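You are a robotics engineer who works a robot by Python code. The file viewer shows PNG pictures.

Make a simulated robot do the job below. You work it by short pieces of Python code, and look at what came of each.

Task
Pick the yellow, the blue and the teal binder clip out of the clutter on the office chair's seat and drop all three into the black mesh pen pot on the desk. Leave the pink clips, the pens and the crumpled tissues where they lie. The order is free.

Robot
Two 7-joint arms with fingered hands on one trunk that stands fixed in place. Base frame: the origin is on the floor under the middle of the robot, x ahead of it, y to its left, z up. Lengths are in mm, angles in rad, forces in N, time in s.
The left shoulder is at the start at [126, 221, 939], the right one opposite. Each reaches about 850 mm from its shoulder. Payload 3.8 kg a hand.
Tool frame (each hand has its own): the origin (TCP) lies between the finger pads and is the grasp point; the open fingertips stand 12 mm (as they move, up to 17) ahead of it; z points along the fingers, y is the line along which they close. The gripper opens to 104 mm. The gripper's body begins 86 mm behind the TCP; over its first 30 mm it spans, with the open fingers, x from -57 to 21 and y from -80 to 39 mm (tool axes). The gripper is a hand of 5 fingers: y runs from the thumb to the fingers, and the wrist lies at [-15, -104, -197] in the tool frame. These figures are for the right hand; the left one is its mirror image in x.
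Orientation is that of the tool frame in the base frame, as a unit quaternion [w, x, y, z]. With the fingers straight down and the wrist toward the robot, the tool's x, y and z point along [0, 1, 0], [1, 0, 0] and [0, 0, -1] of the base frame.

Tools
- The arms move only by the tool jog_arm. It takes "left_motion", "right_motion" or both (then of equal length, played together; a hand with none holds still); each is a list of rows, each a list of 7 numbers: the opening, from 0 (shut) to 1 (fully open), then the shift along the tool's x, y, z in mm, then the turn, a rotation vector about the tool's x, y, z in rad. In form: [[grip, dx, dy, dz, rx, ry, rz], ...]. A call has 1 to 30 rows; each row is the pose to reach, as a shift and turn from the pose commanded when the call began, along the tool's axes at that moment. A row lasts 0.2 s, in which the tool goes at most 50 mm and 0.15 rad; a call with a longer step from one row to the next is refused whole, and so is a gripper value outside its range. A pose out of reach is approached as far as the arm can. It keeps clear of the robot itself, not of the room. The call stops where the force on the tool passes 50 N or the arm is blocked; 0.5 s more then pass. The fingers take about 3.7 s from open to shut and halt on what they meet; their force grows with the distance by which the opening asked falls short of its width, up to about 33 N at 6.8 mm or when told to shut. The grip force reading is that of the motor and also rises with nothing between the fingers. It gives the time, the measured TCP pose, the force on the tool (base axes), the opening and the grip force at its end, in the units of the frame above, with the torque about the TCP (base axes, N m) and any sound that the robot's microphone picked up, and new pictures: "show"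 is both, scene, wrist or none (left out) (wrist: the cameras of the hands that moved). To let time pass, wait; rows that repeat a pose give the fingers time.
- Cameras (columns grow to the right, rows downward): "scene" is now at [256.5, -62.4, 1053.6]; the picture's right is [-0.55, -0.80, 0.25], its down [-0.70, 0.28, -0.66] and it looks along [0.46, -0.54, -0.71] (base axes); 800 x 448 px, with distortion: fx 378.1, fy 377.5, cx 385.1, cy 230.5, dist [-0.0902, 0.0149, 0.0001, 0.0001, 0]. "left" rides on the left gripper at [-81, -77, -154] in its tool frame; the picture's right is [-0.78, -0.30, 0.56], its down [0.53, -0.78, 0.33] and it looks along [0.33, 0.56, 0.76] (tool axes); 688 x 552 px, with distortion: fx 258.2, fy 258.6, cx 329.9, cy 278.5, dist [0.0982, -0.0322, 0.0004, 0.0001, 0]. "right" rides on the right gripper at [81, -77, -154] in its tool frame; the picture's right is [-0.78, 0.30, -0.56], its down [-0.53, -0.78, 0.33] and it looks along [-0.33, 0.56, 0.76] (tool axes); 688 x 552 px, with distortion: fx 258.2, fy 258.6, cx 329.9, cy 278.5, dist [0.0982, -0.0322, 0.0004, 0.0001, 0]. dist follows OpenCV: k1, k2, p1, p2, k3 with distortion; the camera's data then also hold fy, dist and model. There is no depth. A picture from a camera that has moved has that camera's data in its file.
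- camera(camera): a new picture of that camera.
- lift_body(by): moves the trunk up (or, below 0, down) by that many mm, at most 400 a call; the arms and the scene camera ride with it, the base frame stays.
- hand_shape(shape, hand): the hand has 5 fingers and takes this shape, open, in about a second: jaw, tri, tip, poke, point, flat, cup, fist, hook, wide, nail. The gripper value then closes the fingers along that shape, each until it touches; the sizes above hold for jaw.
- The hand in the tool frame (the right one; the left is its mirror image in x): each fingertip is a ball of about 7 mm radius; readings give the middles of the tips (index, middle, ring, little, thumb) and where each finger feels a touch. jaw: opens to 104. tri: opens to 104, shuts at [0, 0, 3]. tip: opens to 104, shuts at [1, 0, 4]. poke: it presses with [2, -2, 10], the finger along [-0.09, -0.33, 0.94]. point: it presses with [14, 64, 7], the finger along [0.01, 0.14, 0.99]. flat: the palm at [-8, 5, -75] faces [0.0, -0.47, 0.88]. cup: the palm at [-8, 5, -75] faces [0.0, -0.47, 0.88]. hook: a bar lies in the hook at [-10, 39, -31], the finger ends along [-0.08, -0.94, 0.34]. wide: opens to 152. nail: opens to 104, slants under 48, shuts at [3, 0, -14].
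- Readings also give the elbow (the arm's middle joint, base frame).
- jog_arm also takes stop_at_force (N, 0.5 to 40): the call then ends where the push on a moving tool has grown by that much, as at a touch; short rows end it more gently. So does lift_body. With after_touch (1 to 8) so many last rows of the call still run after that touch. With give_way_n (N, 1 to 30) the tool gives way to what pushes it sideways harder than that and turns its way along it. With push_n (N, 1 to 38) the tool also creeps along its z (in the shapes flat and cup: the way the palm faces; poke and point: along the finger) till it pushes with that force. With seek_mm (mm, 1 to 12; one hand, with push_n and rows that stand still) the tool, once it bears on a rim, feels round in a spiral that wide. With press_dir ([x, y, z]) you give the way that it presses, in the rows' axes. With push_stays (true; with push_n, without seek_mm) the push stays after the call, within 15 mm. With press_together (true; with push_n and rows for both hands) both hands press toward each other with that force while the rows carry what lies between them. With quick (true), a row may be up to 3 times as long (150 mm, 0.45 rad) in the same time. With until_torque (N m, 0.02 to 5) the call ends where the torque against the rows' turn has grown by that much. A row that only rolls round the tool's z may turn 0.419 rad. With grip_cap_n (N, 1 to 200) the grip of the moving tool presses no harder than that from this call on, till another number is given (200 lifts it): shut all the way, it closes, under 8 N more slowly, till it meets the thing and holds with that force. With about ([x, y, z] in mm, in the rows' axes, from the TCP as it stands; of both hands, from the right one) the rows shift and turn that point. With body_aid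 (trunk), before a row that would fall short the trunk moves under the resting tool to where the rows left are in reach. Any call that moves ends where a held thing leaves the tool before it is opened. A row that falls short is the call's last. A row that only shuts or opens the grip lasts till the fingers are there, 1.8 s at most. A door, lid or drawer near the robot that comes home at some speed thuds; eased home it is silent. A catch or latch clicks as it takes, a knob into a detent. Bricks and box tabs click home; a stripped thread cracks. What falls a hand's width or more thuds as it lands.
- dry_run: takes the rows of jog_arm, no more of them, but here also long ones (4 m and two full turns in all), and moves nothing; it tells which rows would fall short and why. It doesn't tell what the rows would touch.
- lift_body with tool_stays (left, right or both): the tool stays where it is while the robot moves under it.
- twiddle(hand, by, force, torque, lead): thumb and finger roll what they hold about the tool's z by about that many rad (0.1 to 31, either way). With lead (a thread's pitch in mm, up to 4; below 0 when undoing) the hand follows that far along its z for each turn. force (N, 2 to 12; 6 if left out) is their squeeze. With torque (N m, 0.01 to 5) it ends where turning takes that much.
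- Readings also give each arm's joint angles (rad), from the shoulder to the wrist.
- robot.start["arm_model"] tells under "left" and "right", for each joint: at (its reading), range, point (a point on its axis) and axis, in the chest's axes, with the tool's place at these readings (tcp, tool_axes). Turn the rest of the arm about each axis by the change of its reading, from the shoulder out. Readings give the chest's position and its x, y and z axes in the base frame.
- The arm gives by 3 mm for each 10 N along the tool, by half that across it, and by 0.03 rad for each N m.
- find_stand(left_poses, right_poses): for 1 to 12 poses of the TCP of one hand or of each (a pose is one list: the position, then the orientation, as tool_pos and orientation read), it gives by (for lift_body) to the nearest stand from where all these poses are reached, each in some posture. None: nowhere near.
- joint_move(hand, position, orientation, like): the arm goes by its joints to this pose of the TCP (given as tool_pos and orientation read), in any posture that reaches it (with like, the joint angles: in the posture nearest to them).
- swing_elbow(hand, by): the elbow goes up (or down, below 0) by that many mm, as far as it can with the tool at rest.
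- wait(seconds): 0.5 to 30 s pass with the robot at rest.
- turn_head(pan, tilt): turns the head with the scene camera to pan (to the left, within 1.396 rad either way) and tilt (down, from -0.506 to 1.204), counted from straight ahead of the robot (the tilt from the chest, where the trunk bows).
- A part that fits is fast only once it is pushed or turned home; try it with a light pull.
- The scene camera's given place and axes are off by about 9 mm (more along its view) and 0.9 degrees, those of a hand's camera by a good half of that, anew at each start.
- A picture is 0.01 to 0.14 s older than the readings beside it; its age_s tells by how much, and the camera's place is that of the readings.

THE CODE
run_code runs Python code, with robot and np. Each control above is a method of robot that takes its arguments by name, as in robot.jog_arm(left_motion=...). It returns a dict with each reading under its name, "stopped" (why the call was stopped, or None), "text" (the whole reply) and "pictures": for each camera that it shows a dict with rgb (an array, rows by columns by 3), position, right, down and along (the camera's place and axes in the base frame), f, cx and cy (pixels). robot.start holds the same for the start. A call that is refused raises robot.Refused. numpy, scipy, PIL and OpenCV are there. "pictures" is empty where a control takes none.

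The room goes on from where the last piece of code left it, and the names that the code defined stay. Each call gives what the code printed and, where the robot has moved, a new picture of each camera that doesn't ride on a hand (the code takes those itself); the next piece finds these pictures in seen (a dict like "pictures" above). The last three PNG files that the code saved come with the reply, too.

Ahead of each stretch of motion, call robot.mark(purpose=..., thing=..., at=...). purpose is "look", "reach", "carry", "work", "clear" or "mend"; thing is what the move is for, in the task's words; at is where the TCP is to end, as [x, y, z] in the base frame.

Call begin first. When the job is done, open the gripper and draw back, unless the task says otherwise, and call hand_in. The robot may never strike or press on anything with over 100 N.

Request:
begin()

```text
The code runs in /workdir/runs/start0.
time_s: 0.0
left_tool_pos: [478.7, -27.3, 1108.0]
left_orientation: [0.0, 0.707, 0.707, 0.001]
left_force: [-0.7, 0.3, 0.4]
left_torque: [0.01, -0.03, -0.02]
left_finger_gap: 103.9
left_finger_force: 0.0
left_shape: jaw
left_fingertips: [[-6.3, 57.6, 2.9], [11.0, 59.2, 3.7], [28.4, 60.4, -0.2], [42.9, 57.3, -19.0], [-0.3, -59.5, 1.6]]
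left_joint angles: [2.616, 0.215, -1.121, 1.464, 1.494, -2.011, 1.227]
left_elbow: [354.9, 254.9, 1120.5]
right_tool_pos: [386.0, -406.9, 1048.1]
right_orientation: [0.0, 0.707, 0.707, 0.0]
right_force: [-0.7, 0.3, 0.4]
right_torque: [-0.01, 0.01, 0.02]
right_finger_gap: 103.6
right_finger_force: 0.1
right_shape: jaw
right_fingertips: [[5.2, 58.0, 3.4], [-12.1, 59.6, 4.0], [-28.3, 58.3, 0.5], [-43.5, 57.6, -19.4], [0.0, -59.6, 2.3]]
right_joint angles: [0.764, 1.555, 0.768, 1.951, 1.74, -2.005, 0.41]
right_elbow: [139.0, -514.2, 961.9]
trunk travel left (down, up): [-52.0, 404.0]
chest position: [89.1, 0.1, 954.9]
chest axes: [[0.9114, -0.0001, -0.4114], [0.0002, 1.0, 0.0001], [0.4114, -0.0002, 0.9114]]
head pan, tilt: [-0.649, 0.475]
at 0 s; pictures: scene
```

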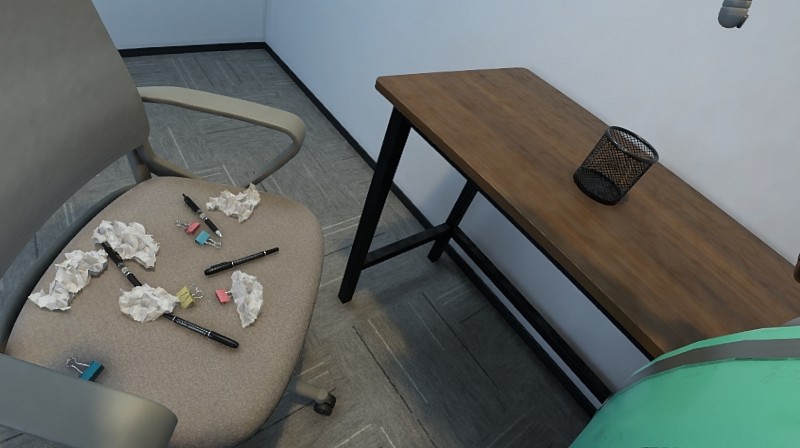

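```python
from PIL import Image
import cv2, json
print(robot.start.keys())
print(robot.start['arm_model'])
P={}
for c in ['scene','left','right']:
    r=robot.camera(camera=c)
    p=r['pictures'][c]; P[c]=p
    print(c,{k:v for k,v in p.items() if k!='rgb'})
    Image.fromarray(p['rgb']).save(f'{c}0.png')
Image.fromarray(P['scene']['rgb']).crop((0,140,360,448)).resize((1440,1232),Image.LANCZOS).save('scene0.png')
```

```text
dict_keys(['stopped', 'text', 'time_s', 'left_tool_pos', 'left_orientation', 'left_force', 'left_torque', 'left_finger_gap', 'left_finger_force', 'left_shape', 'left_fingertips', 'left_joint angles', 'left_elbow', 'right_tool_pos', 'right_orientation', 'right_force', 'right_torque', 'right_finger_gap', 'right_finger_force', 'right_shape', 'right_fingertips', 'right_joint angles', 'right_elbow', 'trunk travel left (down, up)', 'chest position', 'chest axes', 'head pan, tilt', 'pictures', 'arm_model'])
{'left': {'at': [2.61572, 0.21537, -1.12085, 1.46416, 1.49418, -2.0101, 1.22679], 'range': [[-1.15192, 2.96706], [-0.40143, 2.56563], [-2.56563, 2.56563], [0.03491, 2.51327], [-2.86234, 2.86234], [-2.00713, 2.00713], [-3.00197, 3.00197]], 'point': [[39.6, 152.2, 0.1], [39.6, 221.2, 0.1], [82.5, 239.9, 74.2], [174.5, 257.6, 258.3], [166.0, 177.3, 331.5], [115.7, -12.7, 436.9], [163.9, -12.7, 410.5]], 'axis': [[0.0, -1.0, 0.0001], [-0.865, 0.0001, 0.5017], [-0.4901, -0.2138, -0.845], [0.8256, -0.4249, -0.3713], [0.2259, 0.8519, -0.4725], [-0.4525, -0.3378, -0.8253], [-0.8769, 0.0, 0.4807]], 'slides': [False, False, False, False, False, False, False], 'tcp': [291.9, -27.7, 300.0], 'tool_axes': [[-0.0003, 1.0, -0.0006], [0.9116, 0.0005, 0.411], [0.411, -0.0004, -0.9116]]}, 'right': {'at': [0.76515, 1.55456, 0.76794, 1.95145, 1.73974, -2.00521, 0.40963], 'range':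 [[-1.15192, 2.96706], [-0.40143, 2.56563], [-2.56563, 2.56563], [0.03491, 2.51327], [-2.86234, 2.86234], [-2.00713, 2.00713], [-3.00197, 3.00197]], 'point': [[39.6, -152.0, 0.2], [39.6, -221.0, 0.2], [40.6, -308.6, -0.8], [44.0, -513.3, 26.3], [47.9, -503.0, 134.8], [54.7, -422.5, 342.7], [102.9, -422.4, 316.3]], 'axis': [[0.0, -1.0, 0.0001], [-0.721, 0.0, -0.6929], [0.0112, -0.9999, -0.0116], [-0.9992, -0.0116, 0.0371], [0.0304, 0.3611, 0.932], [0.1919, -0.9172, 0.3491], [0.877, 0.0006, -0.4805]], 'slides': [False, False, False, False, False, False, False], 'tcp': [231.0, -407.3, 205.8], 'tool_axes': [[-0.0006, 1.0, 0.0002], [0.9115, 0.0004, 0.4112], [0.4112, 0.0004, -0.9115]]}}
scene {'position': array([ 256.5,  -62.4, 1053.6]), 'right': array([-0.5515, -0.7962,  0.2488]), 'down': array([-0.6979,  0.277 , -0.6605]), 'along': array([ 0.4569, -0.5379, -0.7085]), 'f': 378.1, 'cx': 385.1, 'cy': 230.5, 'fy': 377.5, 'dist': array([-0.0902,  0.0149,  0.0001,  0.0001,  0.    ]), 'model': 'radial', 'age_s': 0.037}
left {'position': array([ 403.5, -108.2, 1263.4]), 'right': array([-0.2955, -0.7766, -0.5563]), 'down': array([-0.7777,  0.5338, -0.332 ]), 'along': array([ 0.5549,  0.3345, -0.7617]), 'f': 258.2, 'cx': 329.9, 'cy': 278.5, 'fy': 258.6, 'dist': array([ 0.0982, -0.0322,  0.0004,  0.0001,  0.    ]), 'model': 'radial', 'age_s': 0.033}
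right {'position': array([ 308.5, -326.3, 1200.9]), 'right': array([ 0.2961, -0.7754,  0.5577]), 'down': array([-0.7764, -0.5355, -0.3323]), 'along': array([ 0.5563, -0.3346, -0.7607]), 'f': 258.2, 'cx': 329.9, 'cy': 278.5, 'fy': 258.6, 'dist': array([ 0.0982, -0.0322,  0.0004,  0.0001,  0.    ]), 'model': 'radial', 'age_s': 0.023}
at 0 s; pictures: left0.png, right0.png, scene0.png
```

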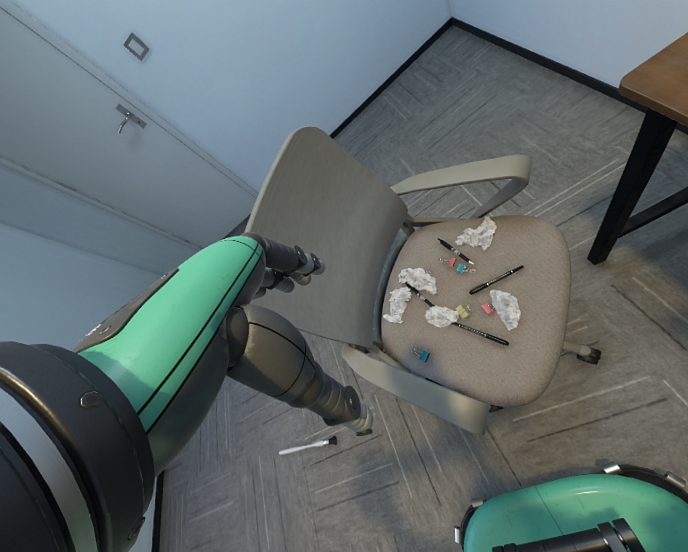

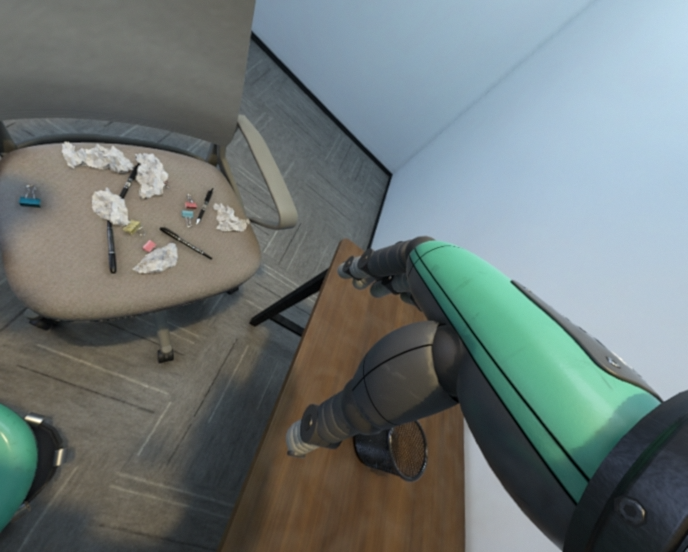

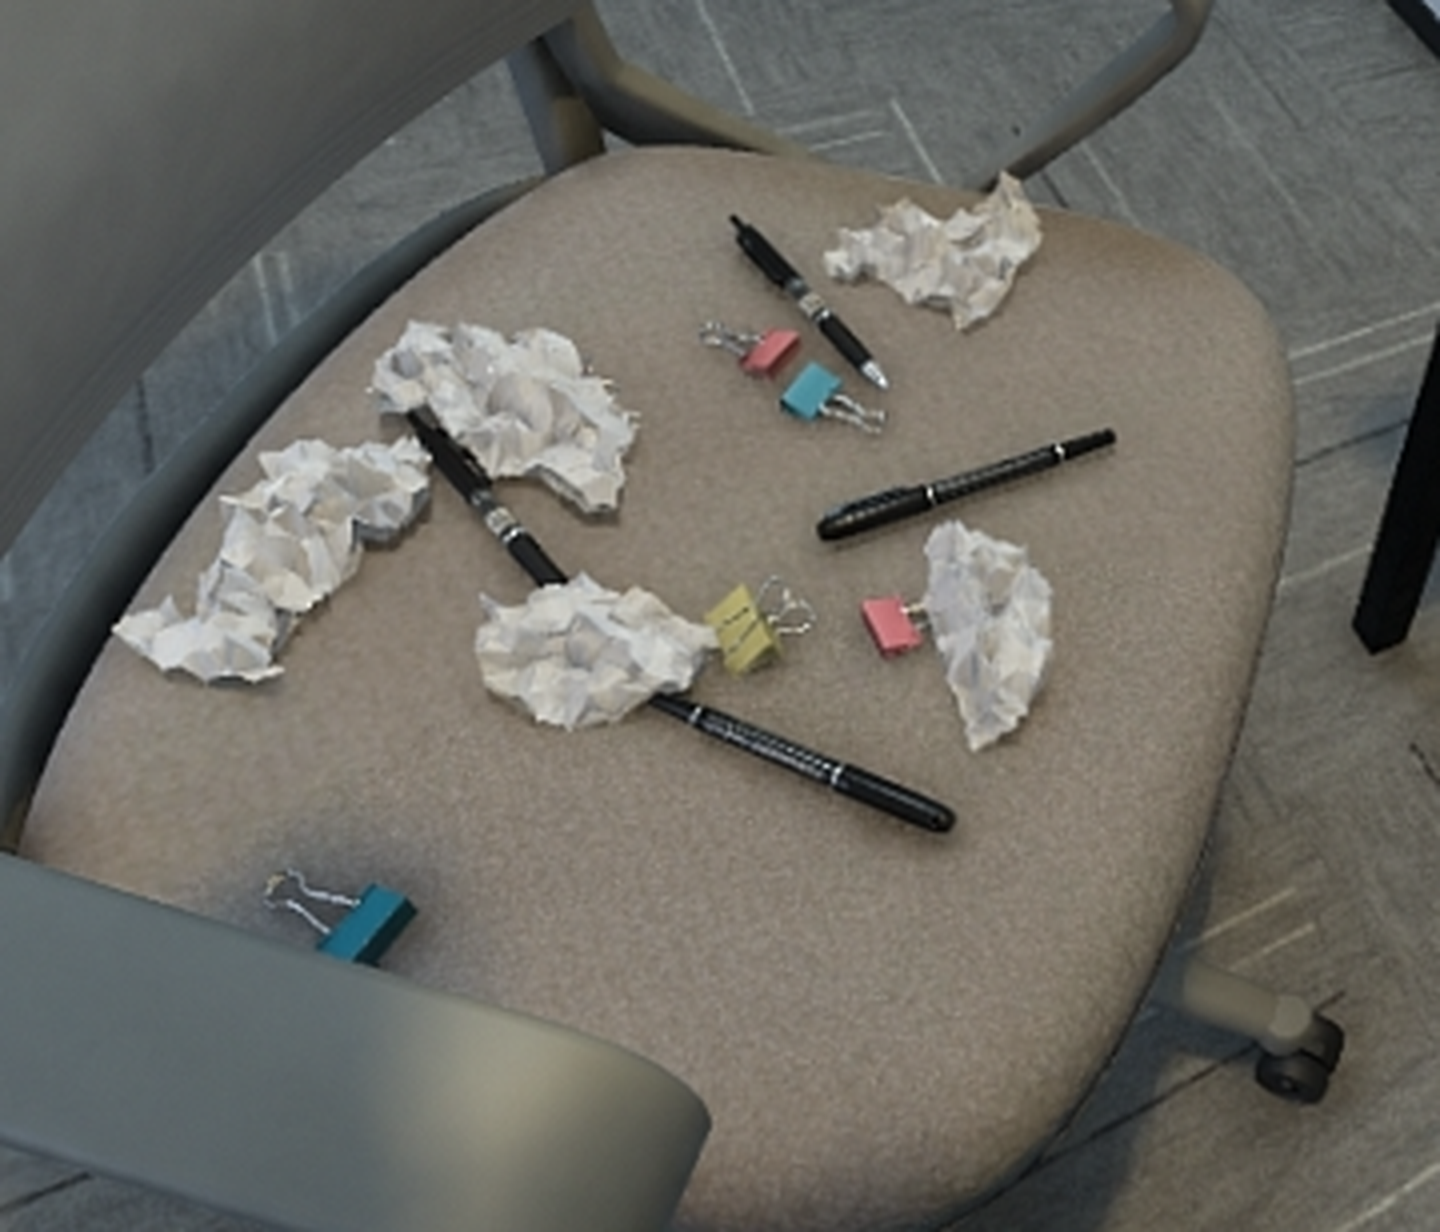

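```python
from PIL import ImageDraw
def crop(p,box,s,name,grid=20):
    im=Image.fromarray(p['rgb'] if isinstance(p,dict) else p).crop(box)
    im=im.resize((im.width*s,im.height*s),Image.BICUBIC)
    d=ImageDraw.Draw(im)
    if grid:
      for x in range((box[0]//grid+1)*grid,box[2],grid):
        X=(x-box[0]+.5)*s; d.line([(X,0),(X,10)],fill=(255,255,0)); d.text((X+2,10),str(x),fill=(255,255,0))
        for y in range((box[1]//grid+1)*grid,box[3],grid):
            Y=(y-box[1]+.5)*s; d.ellipse([X-1,Y-1,X+1,Y+1],fill=(255,255,0))
      for y in range((box[1]//grid+1)*grid,box[3],grid):
        Y=(y-box[1]+.5)*s; d.line([(0,Y),(10,Y)],fill=(255,255,0)); d.text((12,Y-5),str(y),fill=(255,255,0))
    im.save(name); return im
def ray(p,uv):
    K=np.array([[p['f'],0,p['cx']],[0,p['fy'],p['cy']],[0,0,1.]])
    n=cv2.undistortPointsIter(np.array([[uv]],float),K,np.array(p['dist'],float),None,None,(3,100,1e-9))[0,0]
    d=n[0]*np.array(p['right'])+n[1]*np.array(p['down'])+np.array(p['along'])
    return np.array(p['position'],float),d/np.linalg.norm(d)
def proj(p,X):
    X=np.atleast_2d(np.array(X,float))
    R=np.array([p['right'],p['down'],p['along']])
    c=(X-p['position'])@R.T
    K=np.array([[p['f'],0,p['cx']],[0,p['fy'],p['cy']],[0,0,1.]])
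    return cv2.projectPoints(c,np.zeros(3),np.zeros(3),K,np.array(p['dist'],float))[0][:,0]
def tri(obs):
    A=np.zeros((3,3));b=np.zeros(3);rs=[]
    for p,uv in obs:
        o,d=ray(p,uv);M=np.eye(3)-np.outer(d,d);A+=M;b+=M@o;rs.append((o,M))
    X=np.linalg.solve(A,b)
    return X.round(1),[round(float(np.linalg.norm(M@(X-o))),1) for o,M in rs]
def onz(p,uv,z):
    o,d=ray(p,uv);return (o+d*(z-o[2])/d[2]).round(1)
def avg(c,n=6):
    ps=[robot.camera(camera=c)['pictures'][c] for i in range(n)]
    p=dict(ps[-1]);p['rgb']=np.mean([q['rgb'].astype(float) for q in ps],0).round().astype(np.uint8);return p
P={c:avg(c) for c in ['scene','left','right']}
crop(P['left'],(330,140,600,440),4,'a.png')
crop(P['right'],(0,100,320,340),4,'b.png')
crop(P['right'],(330,390,470,510),8,'c.png')
```

```text
at 0 s; pictures: a.png, b.png, c.png
```

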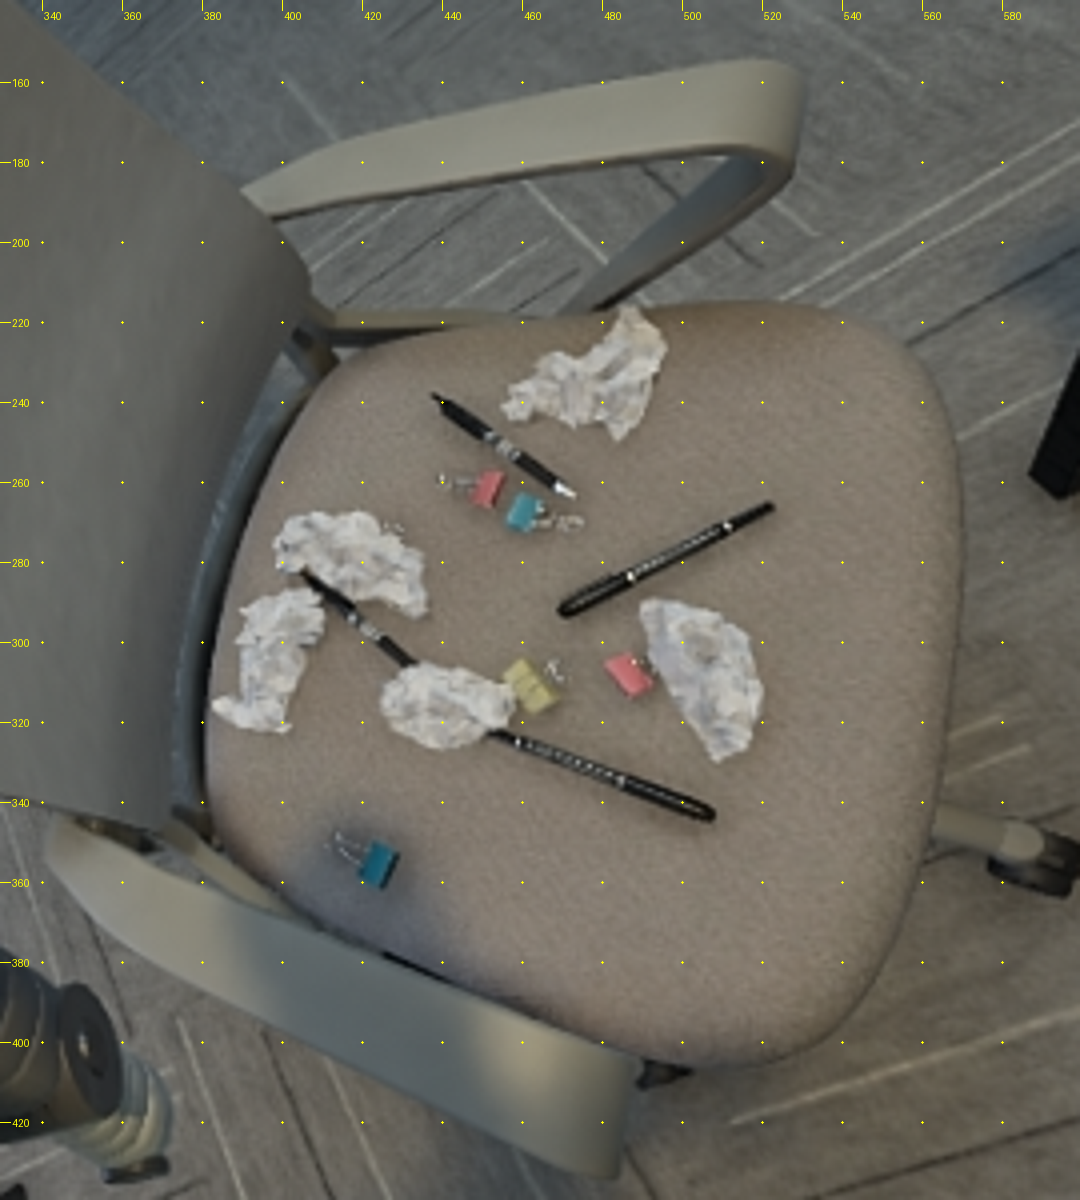

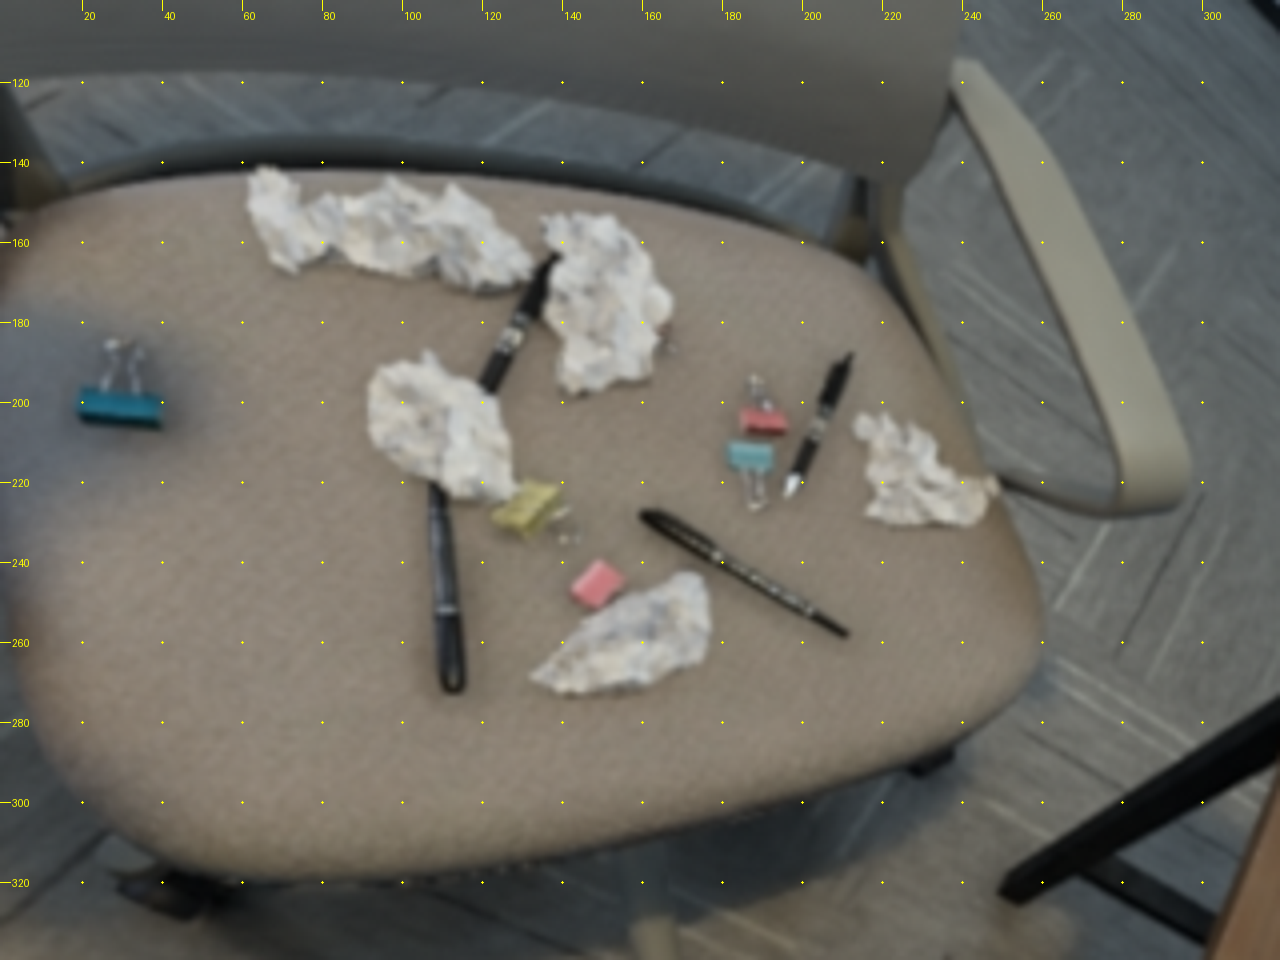

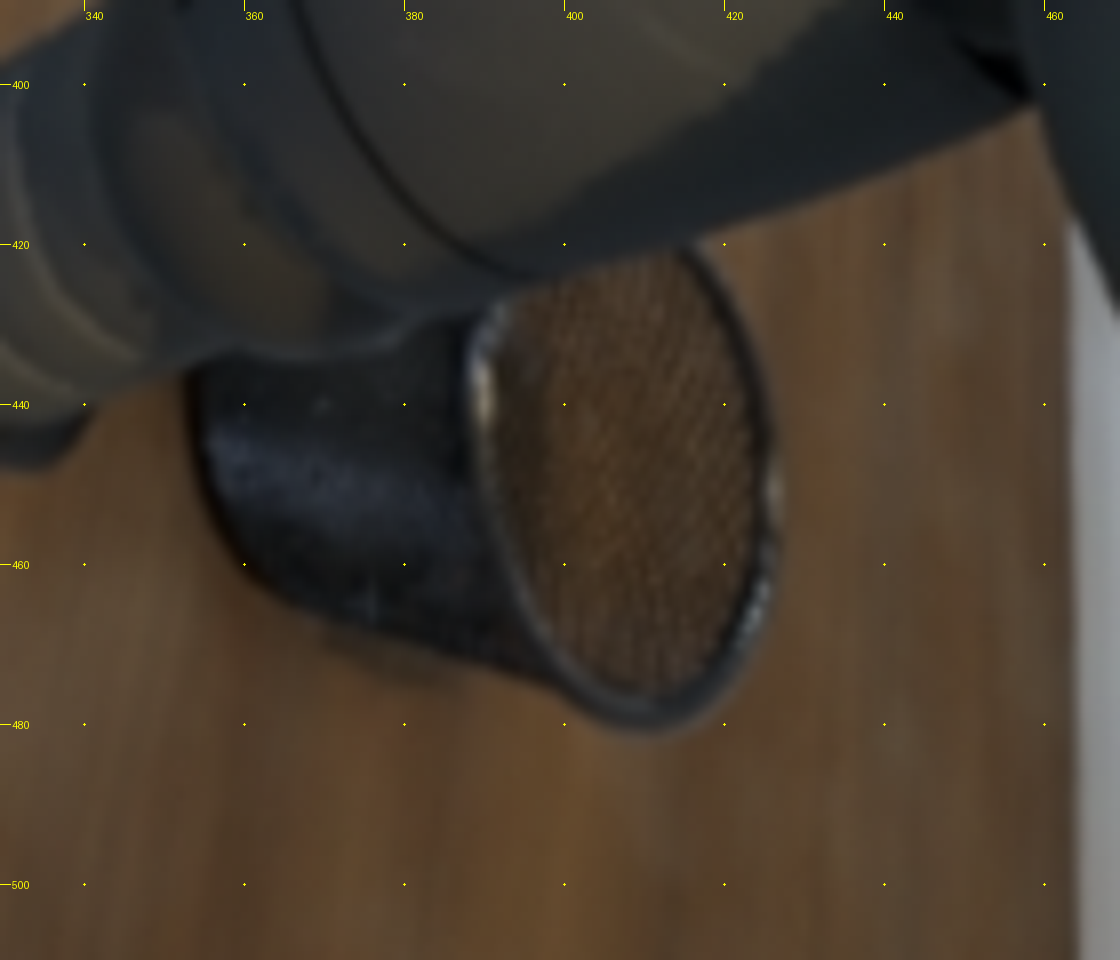

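```python
S,L,R=P['scene'],P['left'],P['right']
pts={
'blue':((202.3,237.7),(459.7,267.3),(187,213)),
'pink1':((192.5,227.5),(451.3,261.5),(190.3,204.6)),
'yellow':((185,297),(462,311),(131.3,226.3)),
'pink2':((222.5,296),(486.3,308),(148.5,245.5)),
'teal':((91.5,371),(424,355.5),(29.3,201.5)),
'penA_tip':((221,236.3),(473,263.5),(196,223)),
'penA_end':((183,193.5),(437.5,238),(212,188)),
'penB_1':((204.3,272.5),(469,292.3),(159.5,227.8)),
'penB_2':((278.3,248.7),(522.7,266),(211.3,258)),
'penC':((238,345),(507.7,343.3),(112.8,272)),
'tiss_tip':((243.5,326.8),(508.5,329),(132.3,268.5)),
'desk_corner':((377,78),(621,82),(343,239)),
}
for k,(s,l,r) in pts.items():
    print(k,tri([(S,s),(L,l),(R,r)]),tri([(L,l),(R,r)]),tri([(S,s),(R,r)]),tri([(S,s),(L,l)]))
crop(S,(90,180,290,340),7,'a.png',10)
crop(S,(540,100,700,230),8,'b.png',10)
crop(L,(390,240,500,340),10,'c.png',10)
```

```text
blue (array([ 752.7, -162.5,  463.4]), [4.4, 2.4, 2.7]) (array([ 752.9, -163.9,  459.6]), [1.1, 1.1]) (array([ 759. , -162. ,  456.7]), [3.1, 3.1]) (array([ 745.1, -159.9,  476.6]), [2.4, 2.4])
pink1 (array([ 781.9, -153.9,  464.9]), [5.2, 2.6, 3.2]) (array([ 782.6, -155.5,  459.7]), [1.1, 1.1]) (array([ 789.2, -153.2,  457.4]), [3.7, 3.7]) (array([ 772.8, -151.1,  479.8]), [2.8, 2.8])
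yellow (array([634.7, -98.6, 468.1]), [5.4, 1.8, 3.7]) (array([635.3, -99.3, 460.5]), [0.0, 0.0]) (array([638.6, -97.4, 462.7]), [4.4, 4.4]) (array([629.3, -97. , 483.2]), [2.6, 2.6])
pink2 (array([ 614.1, -152.4,  465.5]), [4.5, 1.1, 3.5]) (array([ 615. , -153. ,  456.9]), [0.3, 0.3]) (array([ 616.3, -152.2,  462.5]), [3.9, 3.9]) (array([ 610. , -150.1,  478.5]), [1.9, 1.9])
teal (array([570. ,  52.1, 469.4]), [2.6, 0.7, 2.7]) (array([570.5,  53.2, 463.6]), [1.2, 1.2]) (array([569.6,  52.3, 469.7]), [2.6, 2.6]) (array([569.3,  51.6, 475.1]), [1.1, 1.1])
penA_tip (array([ 742.2, -195.3,  463.7]), [5.5, 2.2, 3.4]) (array([ 742.6, -197.1,  458.6]), [0.1, 0.1]) (array([ 747.5, -194.7,  457.8]), [4.2, 4.2]) (array([ 735.4, -192. ,  477.1]), [3.1, 3.1])
penA_end (array([ 878.4, -163.6,  463.8]), [6.5, 2.8, 4.3]) (array([ 881.8, -165.4,  454.6]), [1.1, 1.1]) (array([ 887.4, -163. ,  456. ]), [5.0, 5.0]) (array([ 865.3, -159.8,  481.8]), [3.2, 3.2])
penB_1 (array([ 672.1, -141.5,  465. ]), [5.3, 1.2, 4.1]) (array([ 673.4, -142.4,  456.2]), [0.8, 0.8]) (array([ 674.5, -140.8,  461.7]), [4.7, 4.7]) (array([ 667.5, -139.4,  477.8]), [2.5, 2.5])
penB_2 (array([ 670.9, -280.6,  465.8]), [5.7, 2.9, 3.9]) (array([ 672.3, -282.9,  456. ]), [1.3, 1.3]) (array([ 676.3, -281.7,  459.4]), [4.4, 4.4]) (array([ 662.5, -273.7,  484.5]), [2.5, 2.5])
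penC (array([ 517.3, -141.7,  470.6]), [4.0, 0.8, 3.5]) (array([ 517.4, -141.7,  460.8]), [0.5, 0.5]) (array([ 518.2, -141.8,  469.1]), [3.8, 3.8]) (array([ 515. , -139.7,  483.8]), [1.2, 1.2])
tiss_tip (array([ 546.3, -162.5,  463.7]), [4.4, 0.8, 3.7]) (array([ 546.2, -163.2,  456.1]), [1.0, 1.0]) (array([ 547.4, -162.1,  461.7]), [4.0, 4.0]) (array([ 544.3, -160.4,  474.9]), [1.9, 1.9])
desk_corner (array([ 788.6, -521.3,  732.5]), [10.5, 4.0, 8.1]) (array([ 797.5, -533.2,  715.5]), [1.5, 1.5]) (array([ 797.8, -526.7,  727.8]), [8.9, 8.9]) (array([ 772.2, -500.5,  750.7]), [4.0, 4.0])
at 0 s; pictures: a.png, b.png, c.png
```

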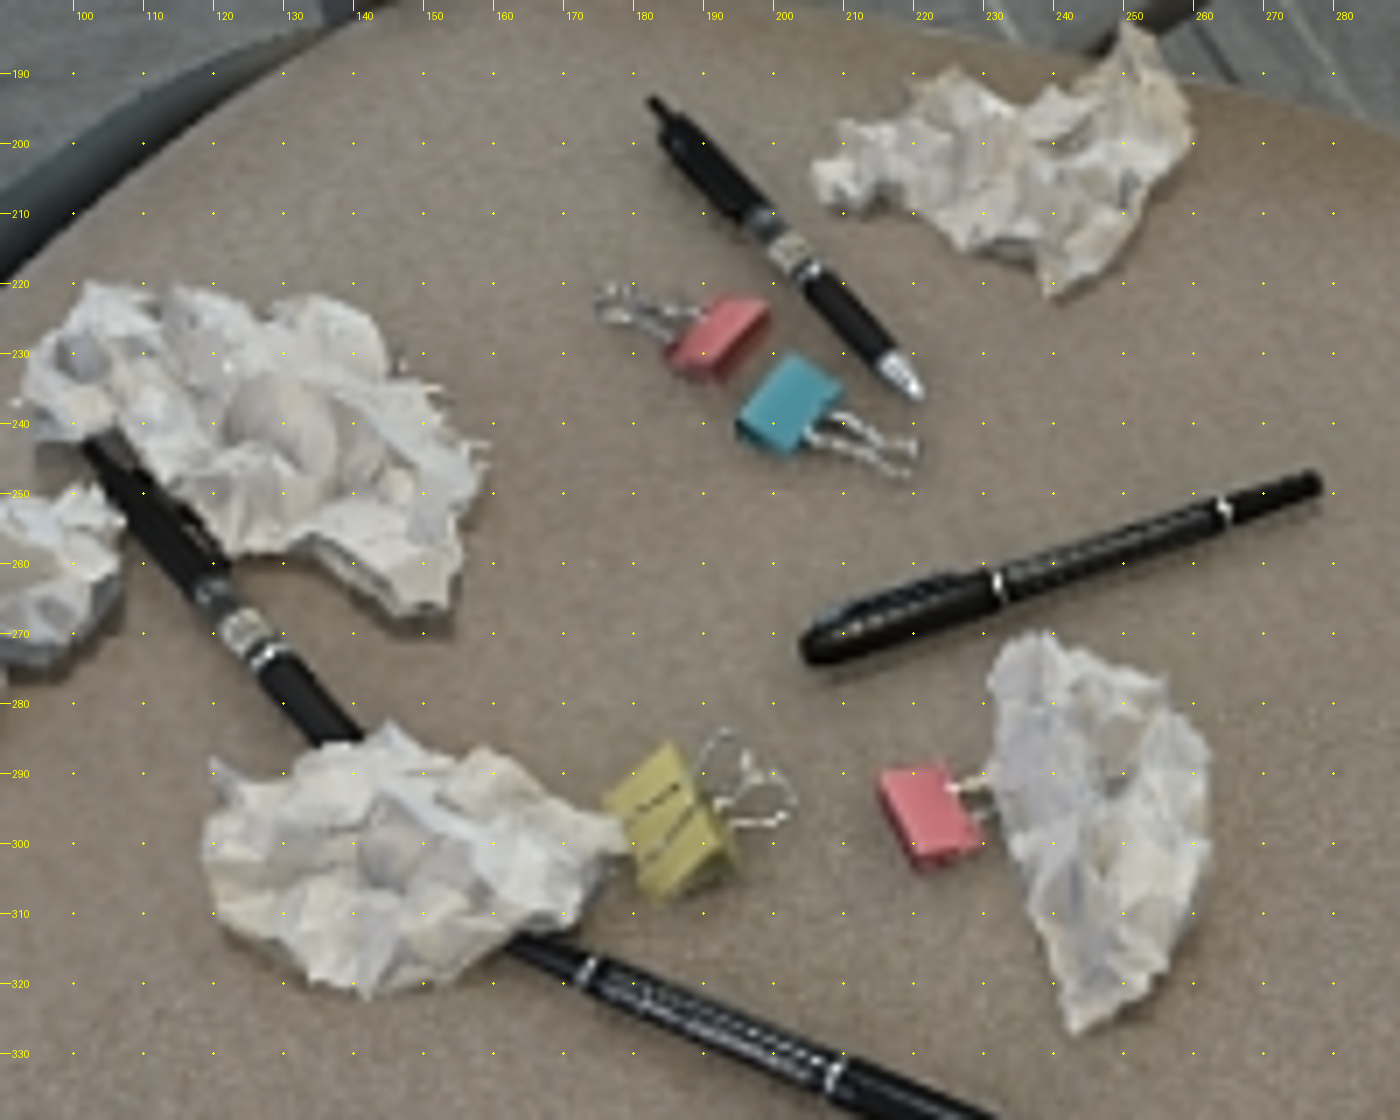

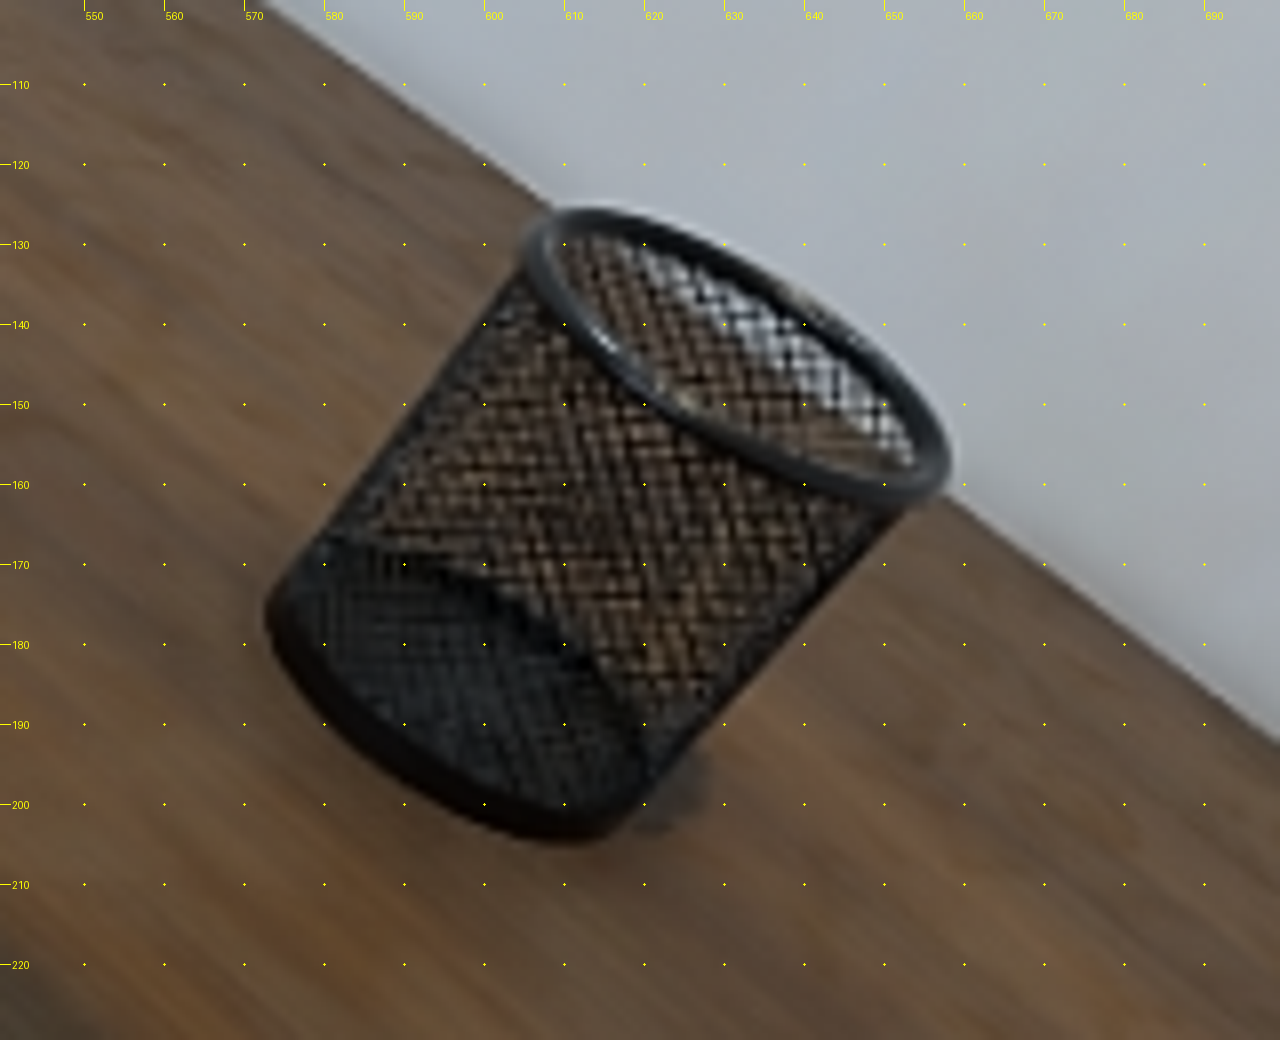

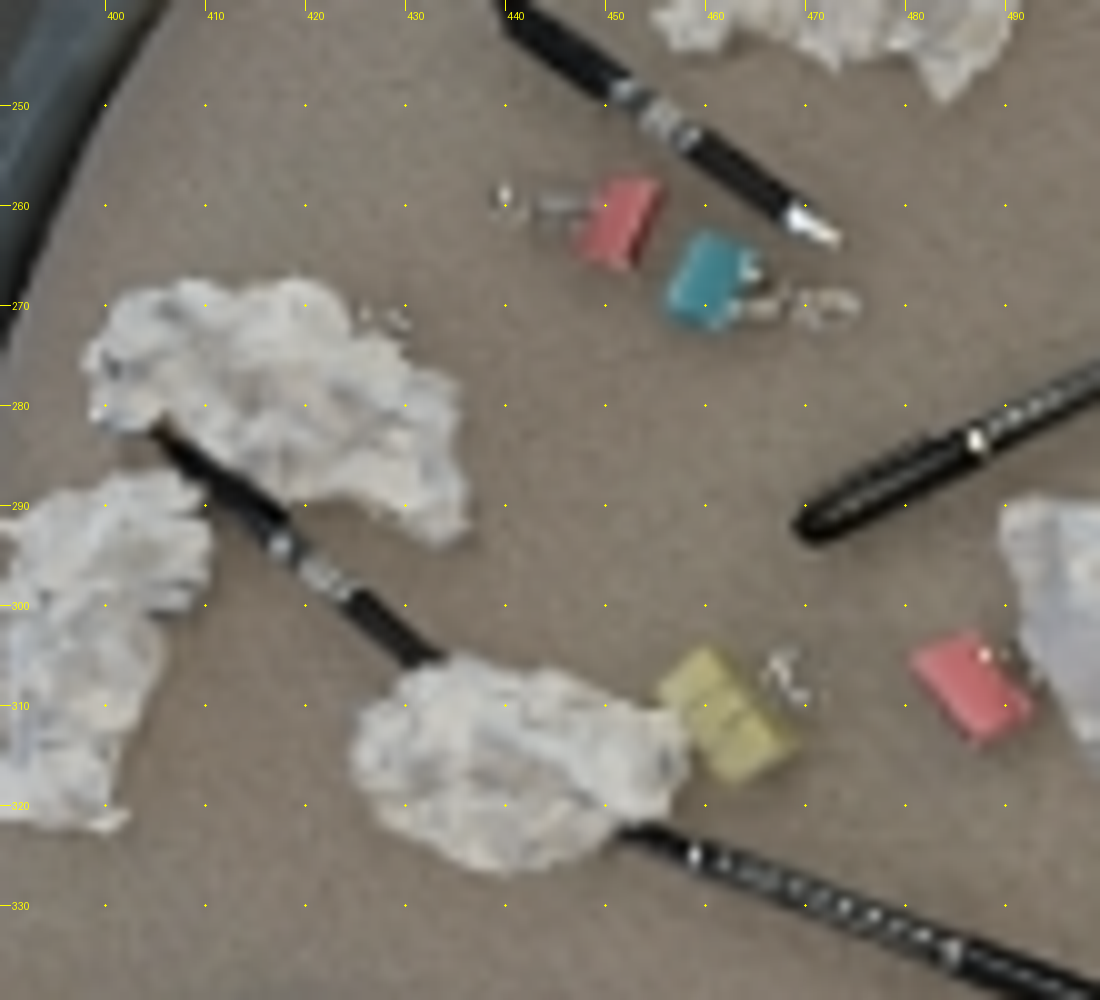

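```python
def ortho(p,z,xr,yr,s,name=None,grid=50):
    # picture: up=+x, left=+y
    xs=np.arange(xr[1],xr[0],-1/s); ys=np.arange(yr[1],yr[0],-1/s)
    XX,YY=np.meshgrid(xs,ys,indexing='ij')
    X=np.stack([XX,YY,np.full_like(XX,z)],-1).reshape(-1,3)
    Rm=np.array([p['right'],p['down'],p['along']]); c=(X-p['position'])@Rm.T
    x=c[:,0]/c[:,2];y=c[:,1]/c[:,2];r2=x*x+y*y;k1,k2,p1,p2,k3=p['dist']
    g=1+k1*r2+k2*r2*r2
    u=(x*g+2*p1*x*y+p2*(r2+2*x*x))*p['f']+p['cx'];v=(y*g+p1*(r2+2*y*y)+2*p2*x*y)*p['fy']+p['cy']
    u[(r2>3.3)|(c[:,2]<=0)]=-10
    im=cv2.remap(p['rgb'],u.reshape(XX.shape).astype(np.float32),v.reshape(XX.shape).astype(np.float32),cv2.INTER_CUBIC)
    im=Image.fromarray(im);d=ImageDraw.Draw(im)
    for x in range(int(np.ceil(xr[0]/grid))*grid,int(xr[1]),grid):
        Y=(xr[1]-x)*s;d.text((2,Y-5),f'x{x}',fill=(255,255,0))
        for y in range(int(np.ceil(yr[0]/grid))*grid,int(yr[1]),grid):
            Xp=(yr[1]-y)*s;d.ellipse([Xp-1.5,Y-1.5,Xp+1.5,Y+1.5],fill=(255,255,0))
    for y in range(int(np.ceil(yr[0]/grid))*grid,int(yr[1]),grid):
        d.text(((yr[1]-y)*s-10,2),f'y{y}',fill=(255,255,0))
    if name: im.save(name)
    return im
ortho(L,458,(380,960),(-400,220),2,'a.png')
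ortho(R,458,(380,960),(-400,220),2,'b.png')
print('rim',tri([(S,(631.5,144)),(R,(407.3,448))]))
print('base',tri([(S,(597,186)),(R,(373,440))]))
print('far armrest front inner',tri([(L,(514,176)),(R,(277,208))]), tri([(S,(291,135)),(R,(277,208))]))
print('far armrest rear',tri([(L,(391,187)),(R,(240,115)),(S,(138,88))]))
for z in (620,650,680):
    print(z,[onz(L,u,z) for u in [(344,343),(400,368),(480,400),(488,408),(484,433),(400,396),(355,370)]],[onz(S,u,z) for u in [(0,353),(90,380),(160,402),(177,420)]])
```

```text
rim (array([ 388.9, -728.2,  834.2]), [11.8, 11.8])
base (array([ 391.4, -739.3,  737.6]), [11.4, 11.4])
far armrest front inner (array([ 794.5, -347.5,  656.6]), [3.3, 3.3]) (array([ 818.5, -353.2,  624.7]), [7.1, 7.1])
far armrest rear (array([1023.9, -132.9,  627.9]), [1.7, 0.6, 2.1])
620 [array([658.3, 204.4, 620. ]), array([536.6,  86. , 620. ]), array([424.4, -33.4, 620. ]), array([408.6, -38.3, 620. ]), array([375.5,  -8.2, 620. ]), array([483.7, 114.4, 620. ]), array([579.6, 200.3, 620. ])] [array([549.4, 100.3, 620. ]), array([481.8,  26.9, 620. ]), array([428.7, -27.9, 620. ]), array([403.6, -37.3, 620. ])]
650 [array([646.4, 189.8, 650. ]), array([530.4,  77. , 650. ]), array([423.5, -36.9, 650. ]), array([408.3, -41.6, 650. ]), array([376.8, -12.9, 650. ]), array([480., 104., 650.]), array([571.4, 185.9, 650. ])] [array([529.1,  89. , 650. ]), array([466.2,  20.7, 650. ]), array([416.8, -30.3, 650. ]), array([393.5, -39. , 650. ])]
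680 [array([634.5, 175.2, 680. ]), array([524.2,  67.9, 680. ]), array([422.5, -40.4, 680. ]), array([408.1, -44.8, 680. ]), array([378.1, -17.5, 680. ]), array([476.2,  93.6, 680. ]), array([563.2, 171.5, 680. ])] [array([508.8,  77.8, 680. ]), array([450.7,  14.6, 680. ]), array([404.9, -32.7, 680. ]), array([383.3, -40.7, 680. ])]
at 0 s; pictures: a.png, b.png
```

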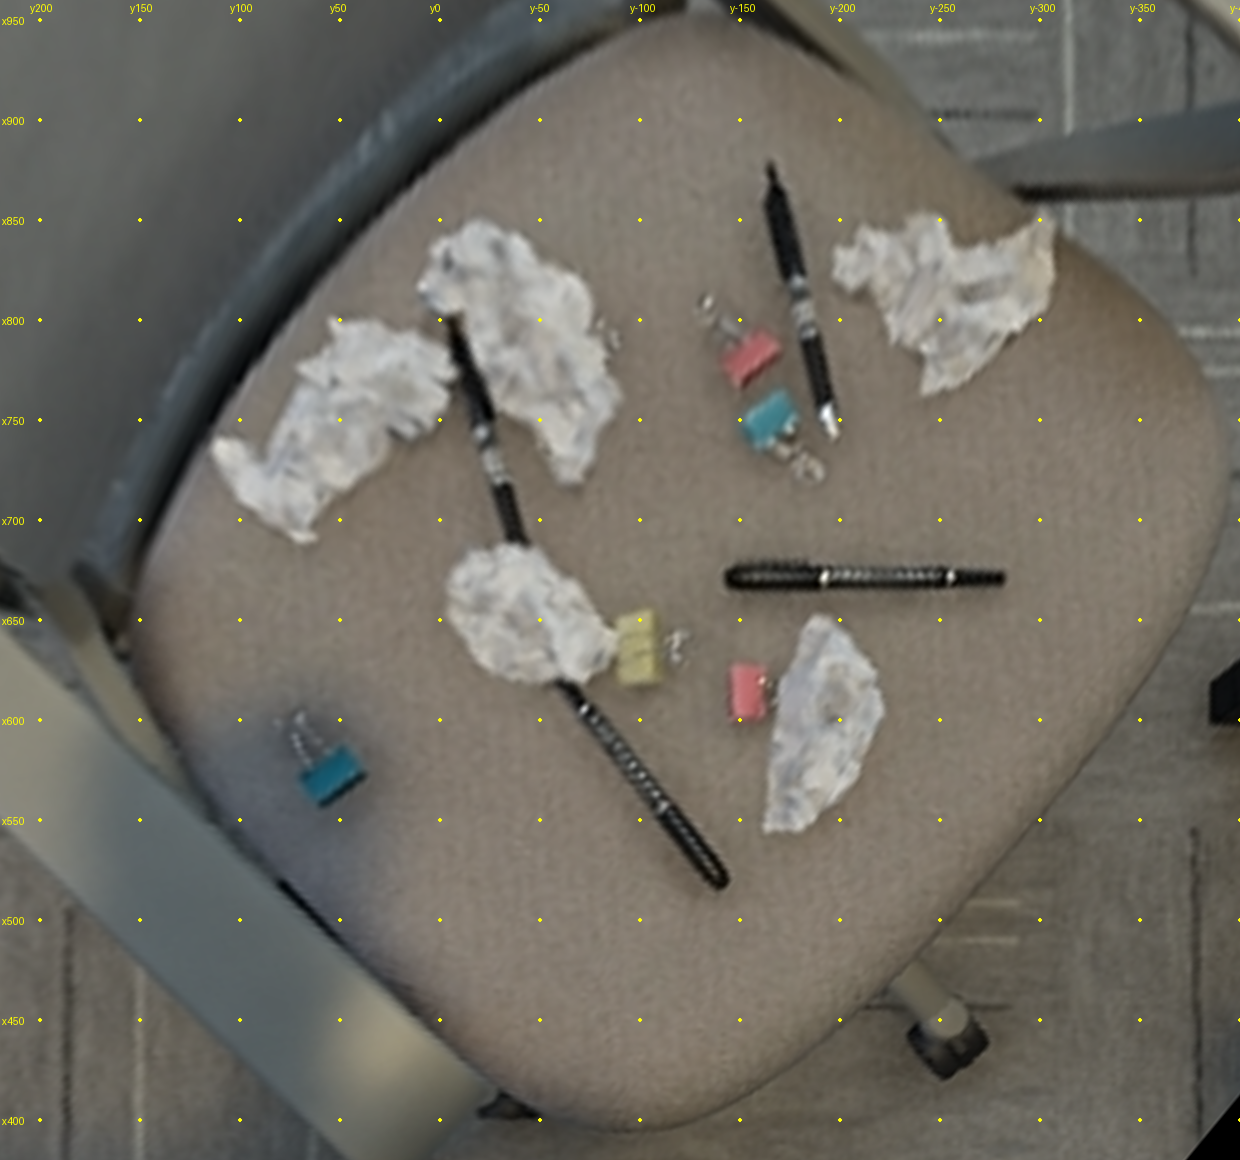

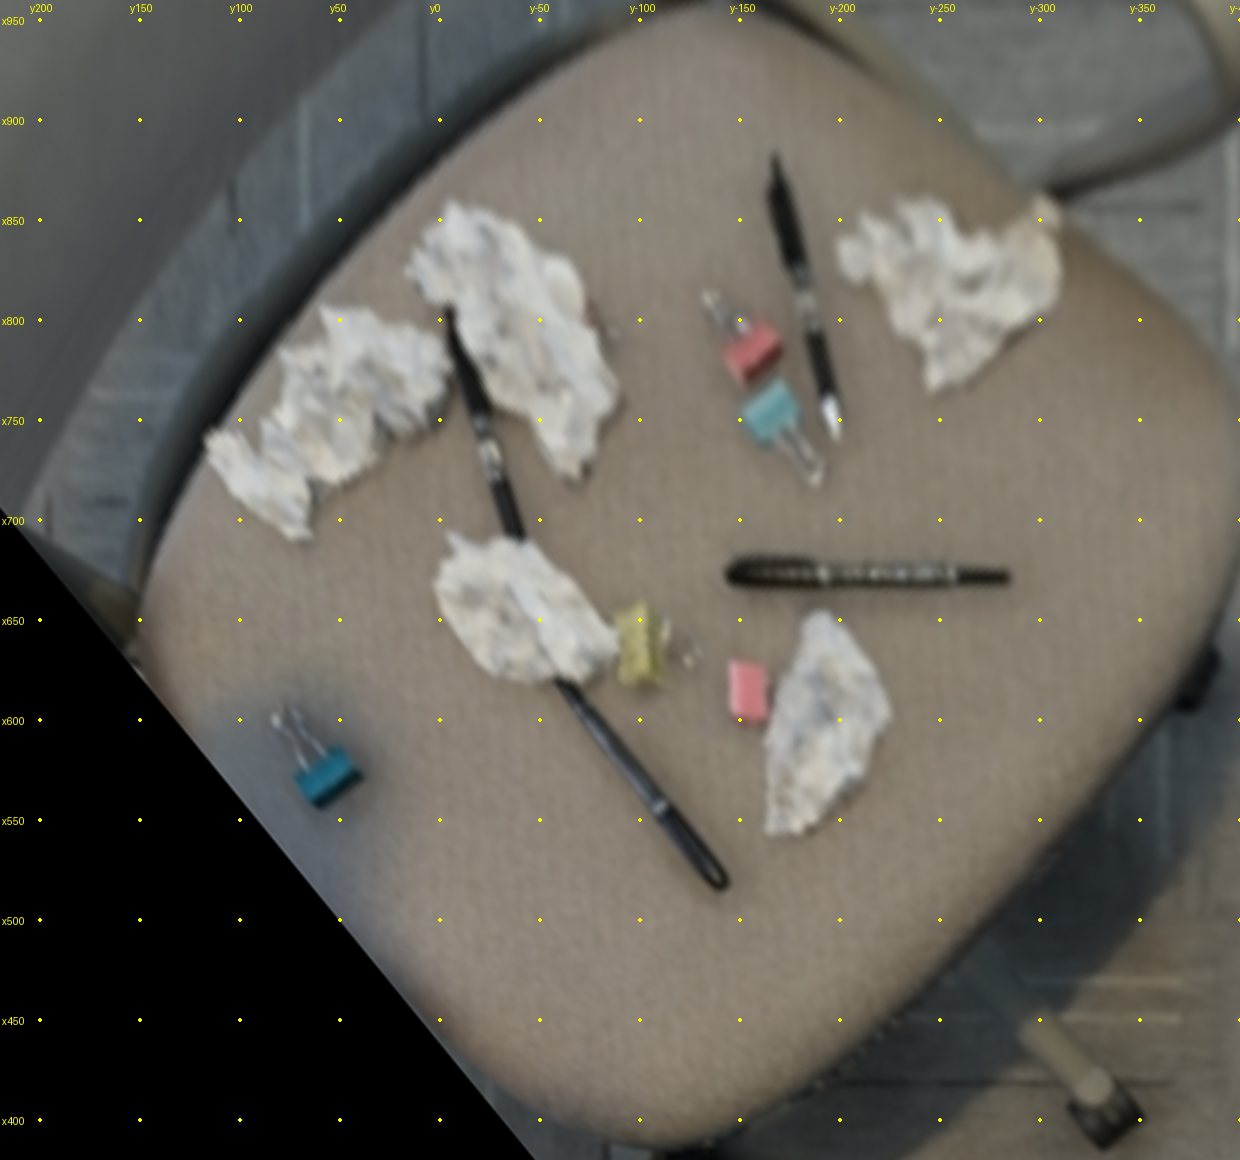

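```python
from scipy.spatial.transform import Rotation as Rot, Slerp
from scipy.optimize import least_squares
def q2R(q): return Rot.from_quat([q[1],q[2],q[3],q[0]]).as_matrix()
def R2q(M):
    q=Rot.from_matrix(M).as_quat(); return [float(q[3]),float(q[0]),float(q[1]),float(q[2])]
def Rdown(yaw,rx=0,ry=0):
    a=np.radians(yaw); y=np.array([np.cos(a),np.sin(a),0]); z=np.array([0,0,-1.]); x=np.cross(y,z)
    return np.stack([x,y,z],1)@Rot.from_rotvec(np.radians([rx,ry,0])).as_matrix()
AM=robot.start['arm_model']['right']
def fk(q,st):
    C=np.array(st['chest axes']).T; c0=np.array(st['chest position'])
    Rm=np.eye(3);t=np.zeros(3);pts=[]
    for i in range(7):
        p=np.array(AM['point'][i]);a=np.array(AM['axis'][i]);a=a/np.linalg.norm(a)
        pts.append(C@(Rm@p+t)+c0)
        Ri=Rot.from_rotvec(a*(q[i]-AM['at'][i])).as_matrix()
        t=Rm@(p-Ri@p)+t;Rm=Rm@Ri
    return C@(Rm@np.array(AM['tcp'])+t)+c0, C@Rm@np.array(AM['tool_axes']).T, np.array(pts)
lo,hi=np.array(AM['range']).T
def ik(pos,Rm,q0,st):
    def f(q):
        p,M,_=fk(q,st)
        return np.r_[p-pos,200*Rot.from_matrix(M.T@Rm).as_rotvec(),0.3*(q-q0)]
    r=least_squares(f,np.clip(q0,lo+1e-3,hi-1e-3),bounds=(lo,hi))
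    return r.x,np.linalg.norm(r.fun[:6])
st=robot.start
q0=np.array(st['right_joint angles'])
G={'yellow':([635,-99,466],0),'blue':([753,-164,466],-52),'teal':([570,53,470],123),'pot':([389,-730,840],-30),'pot0':([389,-730,840],0),'pot60':([389,-730,840],-55)}
for k,(p,yaw) in G.items():
    q,e=ik(np.array(p),Rdown(yaw),q0,st)
    print(k,q.round(2),round(e,1),fk(q,st)[2][[3,5]].round())
    print('   ',robot.find_stand(right_poses=[list(p)+R2q(Rdown(yaw))])['text'])
print(robot.find_stand(right_poses=[list(p)+R2q(Rdown(yaw)) for p,yaw in G.values()])['text'])
print('desk edge',[onz(R,u,730) for u in [(343,239),(300,345),(219,550),(465,440),(467,550)]],[onz(S,u,735) for u in [(377,78),(520,68),(660,160),(790,265),(665,350)]])
print('wall floor',[onz(R,u,0) for u in [(391,177),(372,240)]],[onz(L,u,0) for u in [(452,24),(620,100)]])
```

```text
yellow [ 0.79  0.28 -0.66  1.46  0.05 -1.07  0.68] 0.0 [[ 250. -285.  681.]
 [ 531. -114.  663.]]
    by: 0.0
blue [ 1.46 -0.13 -0.85  0.19  0.   -1.03  1.53] 5.5 [[ 382. -161.  810.]
 [ 670.  -94.  665.]]
    by: None
teal [ 1.26 -0.17 -0.59  0.54  0.97 -1.47 -1.8 ] 0.0 [[ 353. -155.  765.]
 [ 639.  -26.  667.]]
    by: None
pot [ 0.28  1.11  1.13  1.43  0.91 -1.68 -0.19] 0.0 [[ 123. -495.  833.]
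 [ 291. -691. 1037.]]
    by: 0.0
pot0 [ 0.39  1.23  1.05  1.12  1.18 -1.75 -0.74] 0.0 [[ 138. -505.  866.]
 [ 285. -745. 1037.]]
    by: 0.0
pot60 [ 0.23  1.1   1.08  1.56  0.69 -1.7   0.27] 0.0 [[ 118. -493.  829.]
 [ 317. -653. 1037.]]
    by: 0.0
by: None
desk edge [array([ 784.8, -528.1,  730. ]), array([ 476.3, -524.1,  730. ]), array([ 192.1, -523.4,  730. ]), array([  475.8, -1046.6,   730. ]), array([  275.4, -1048.8,   730. ])] [array([ 799.5, -518.4,  735. ]), array([ 809.8, -997.8,  735. ]), array([  397.7, -1049.2,   735. ]), array([   78.5, -1027.9,   735. ]), array([ 165.2, -526.4,  735. ])]
wall floor [array([ 2515.5, -1062.4,     0. ]), array([ 1699.9, -1063.3,     0. ])] [array([ 2458.6, -1012.3,     0. ]), array([ 1237.7, -1025.8,     0. ])]
at 0 s; pictures: scene
```

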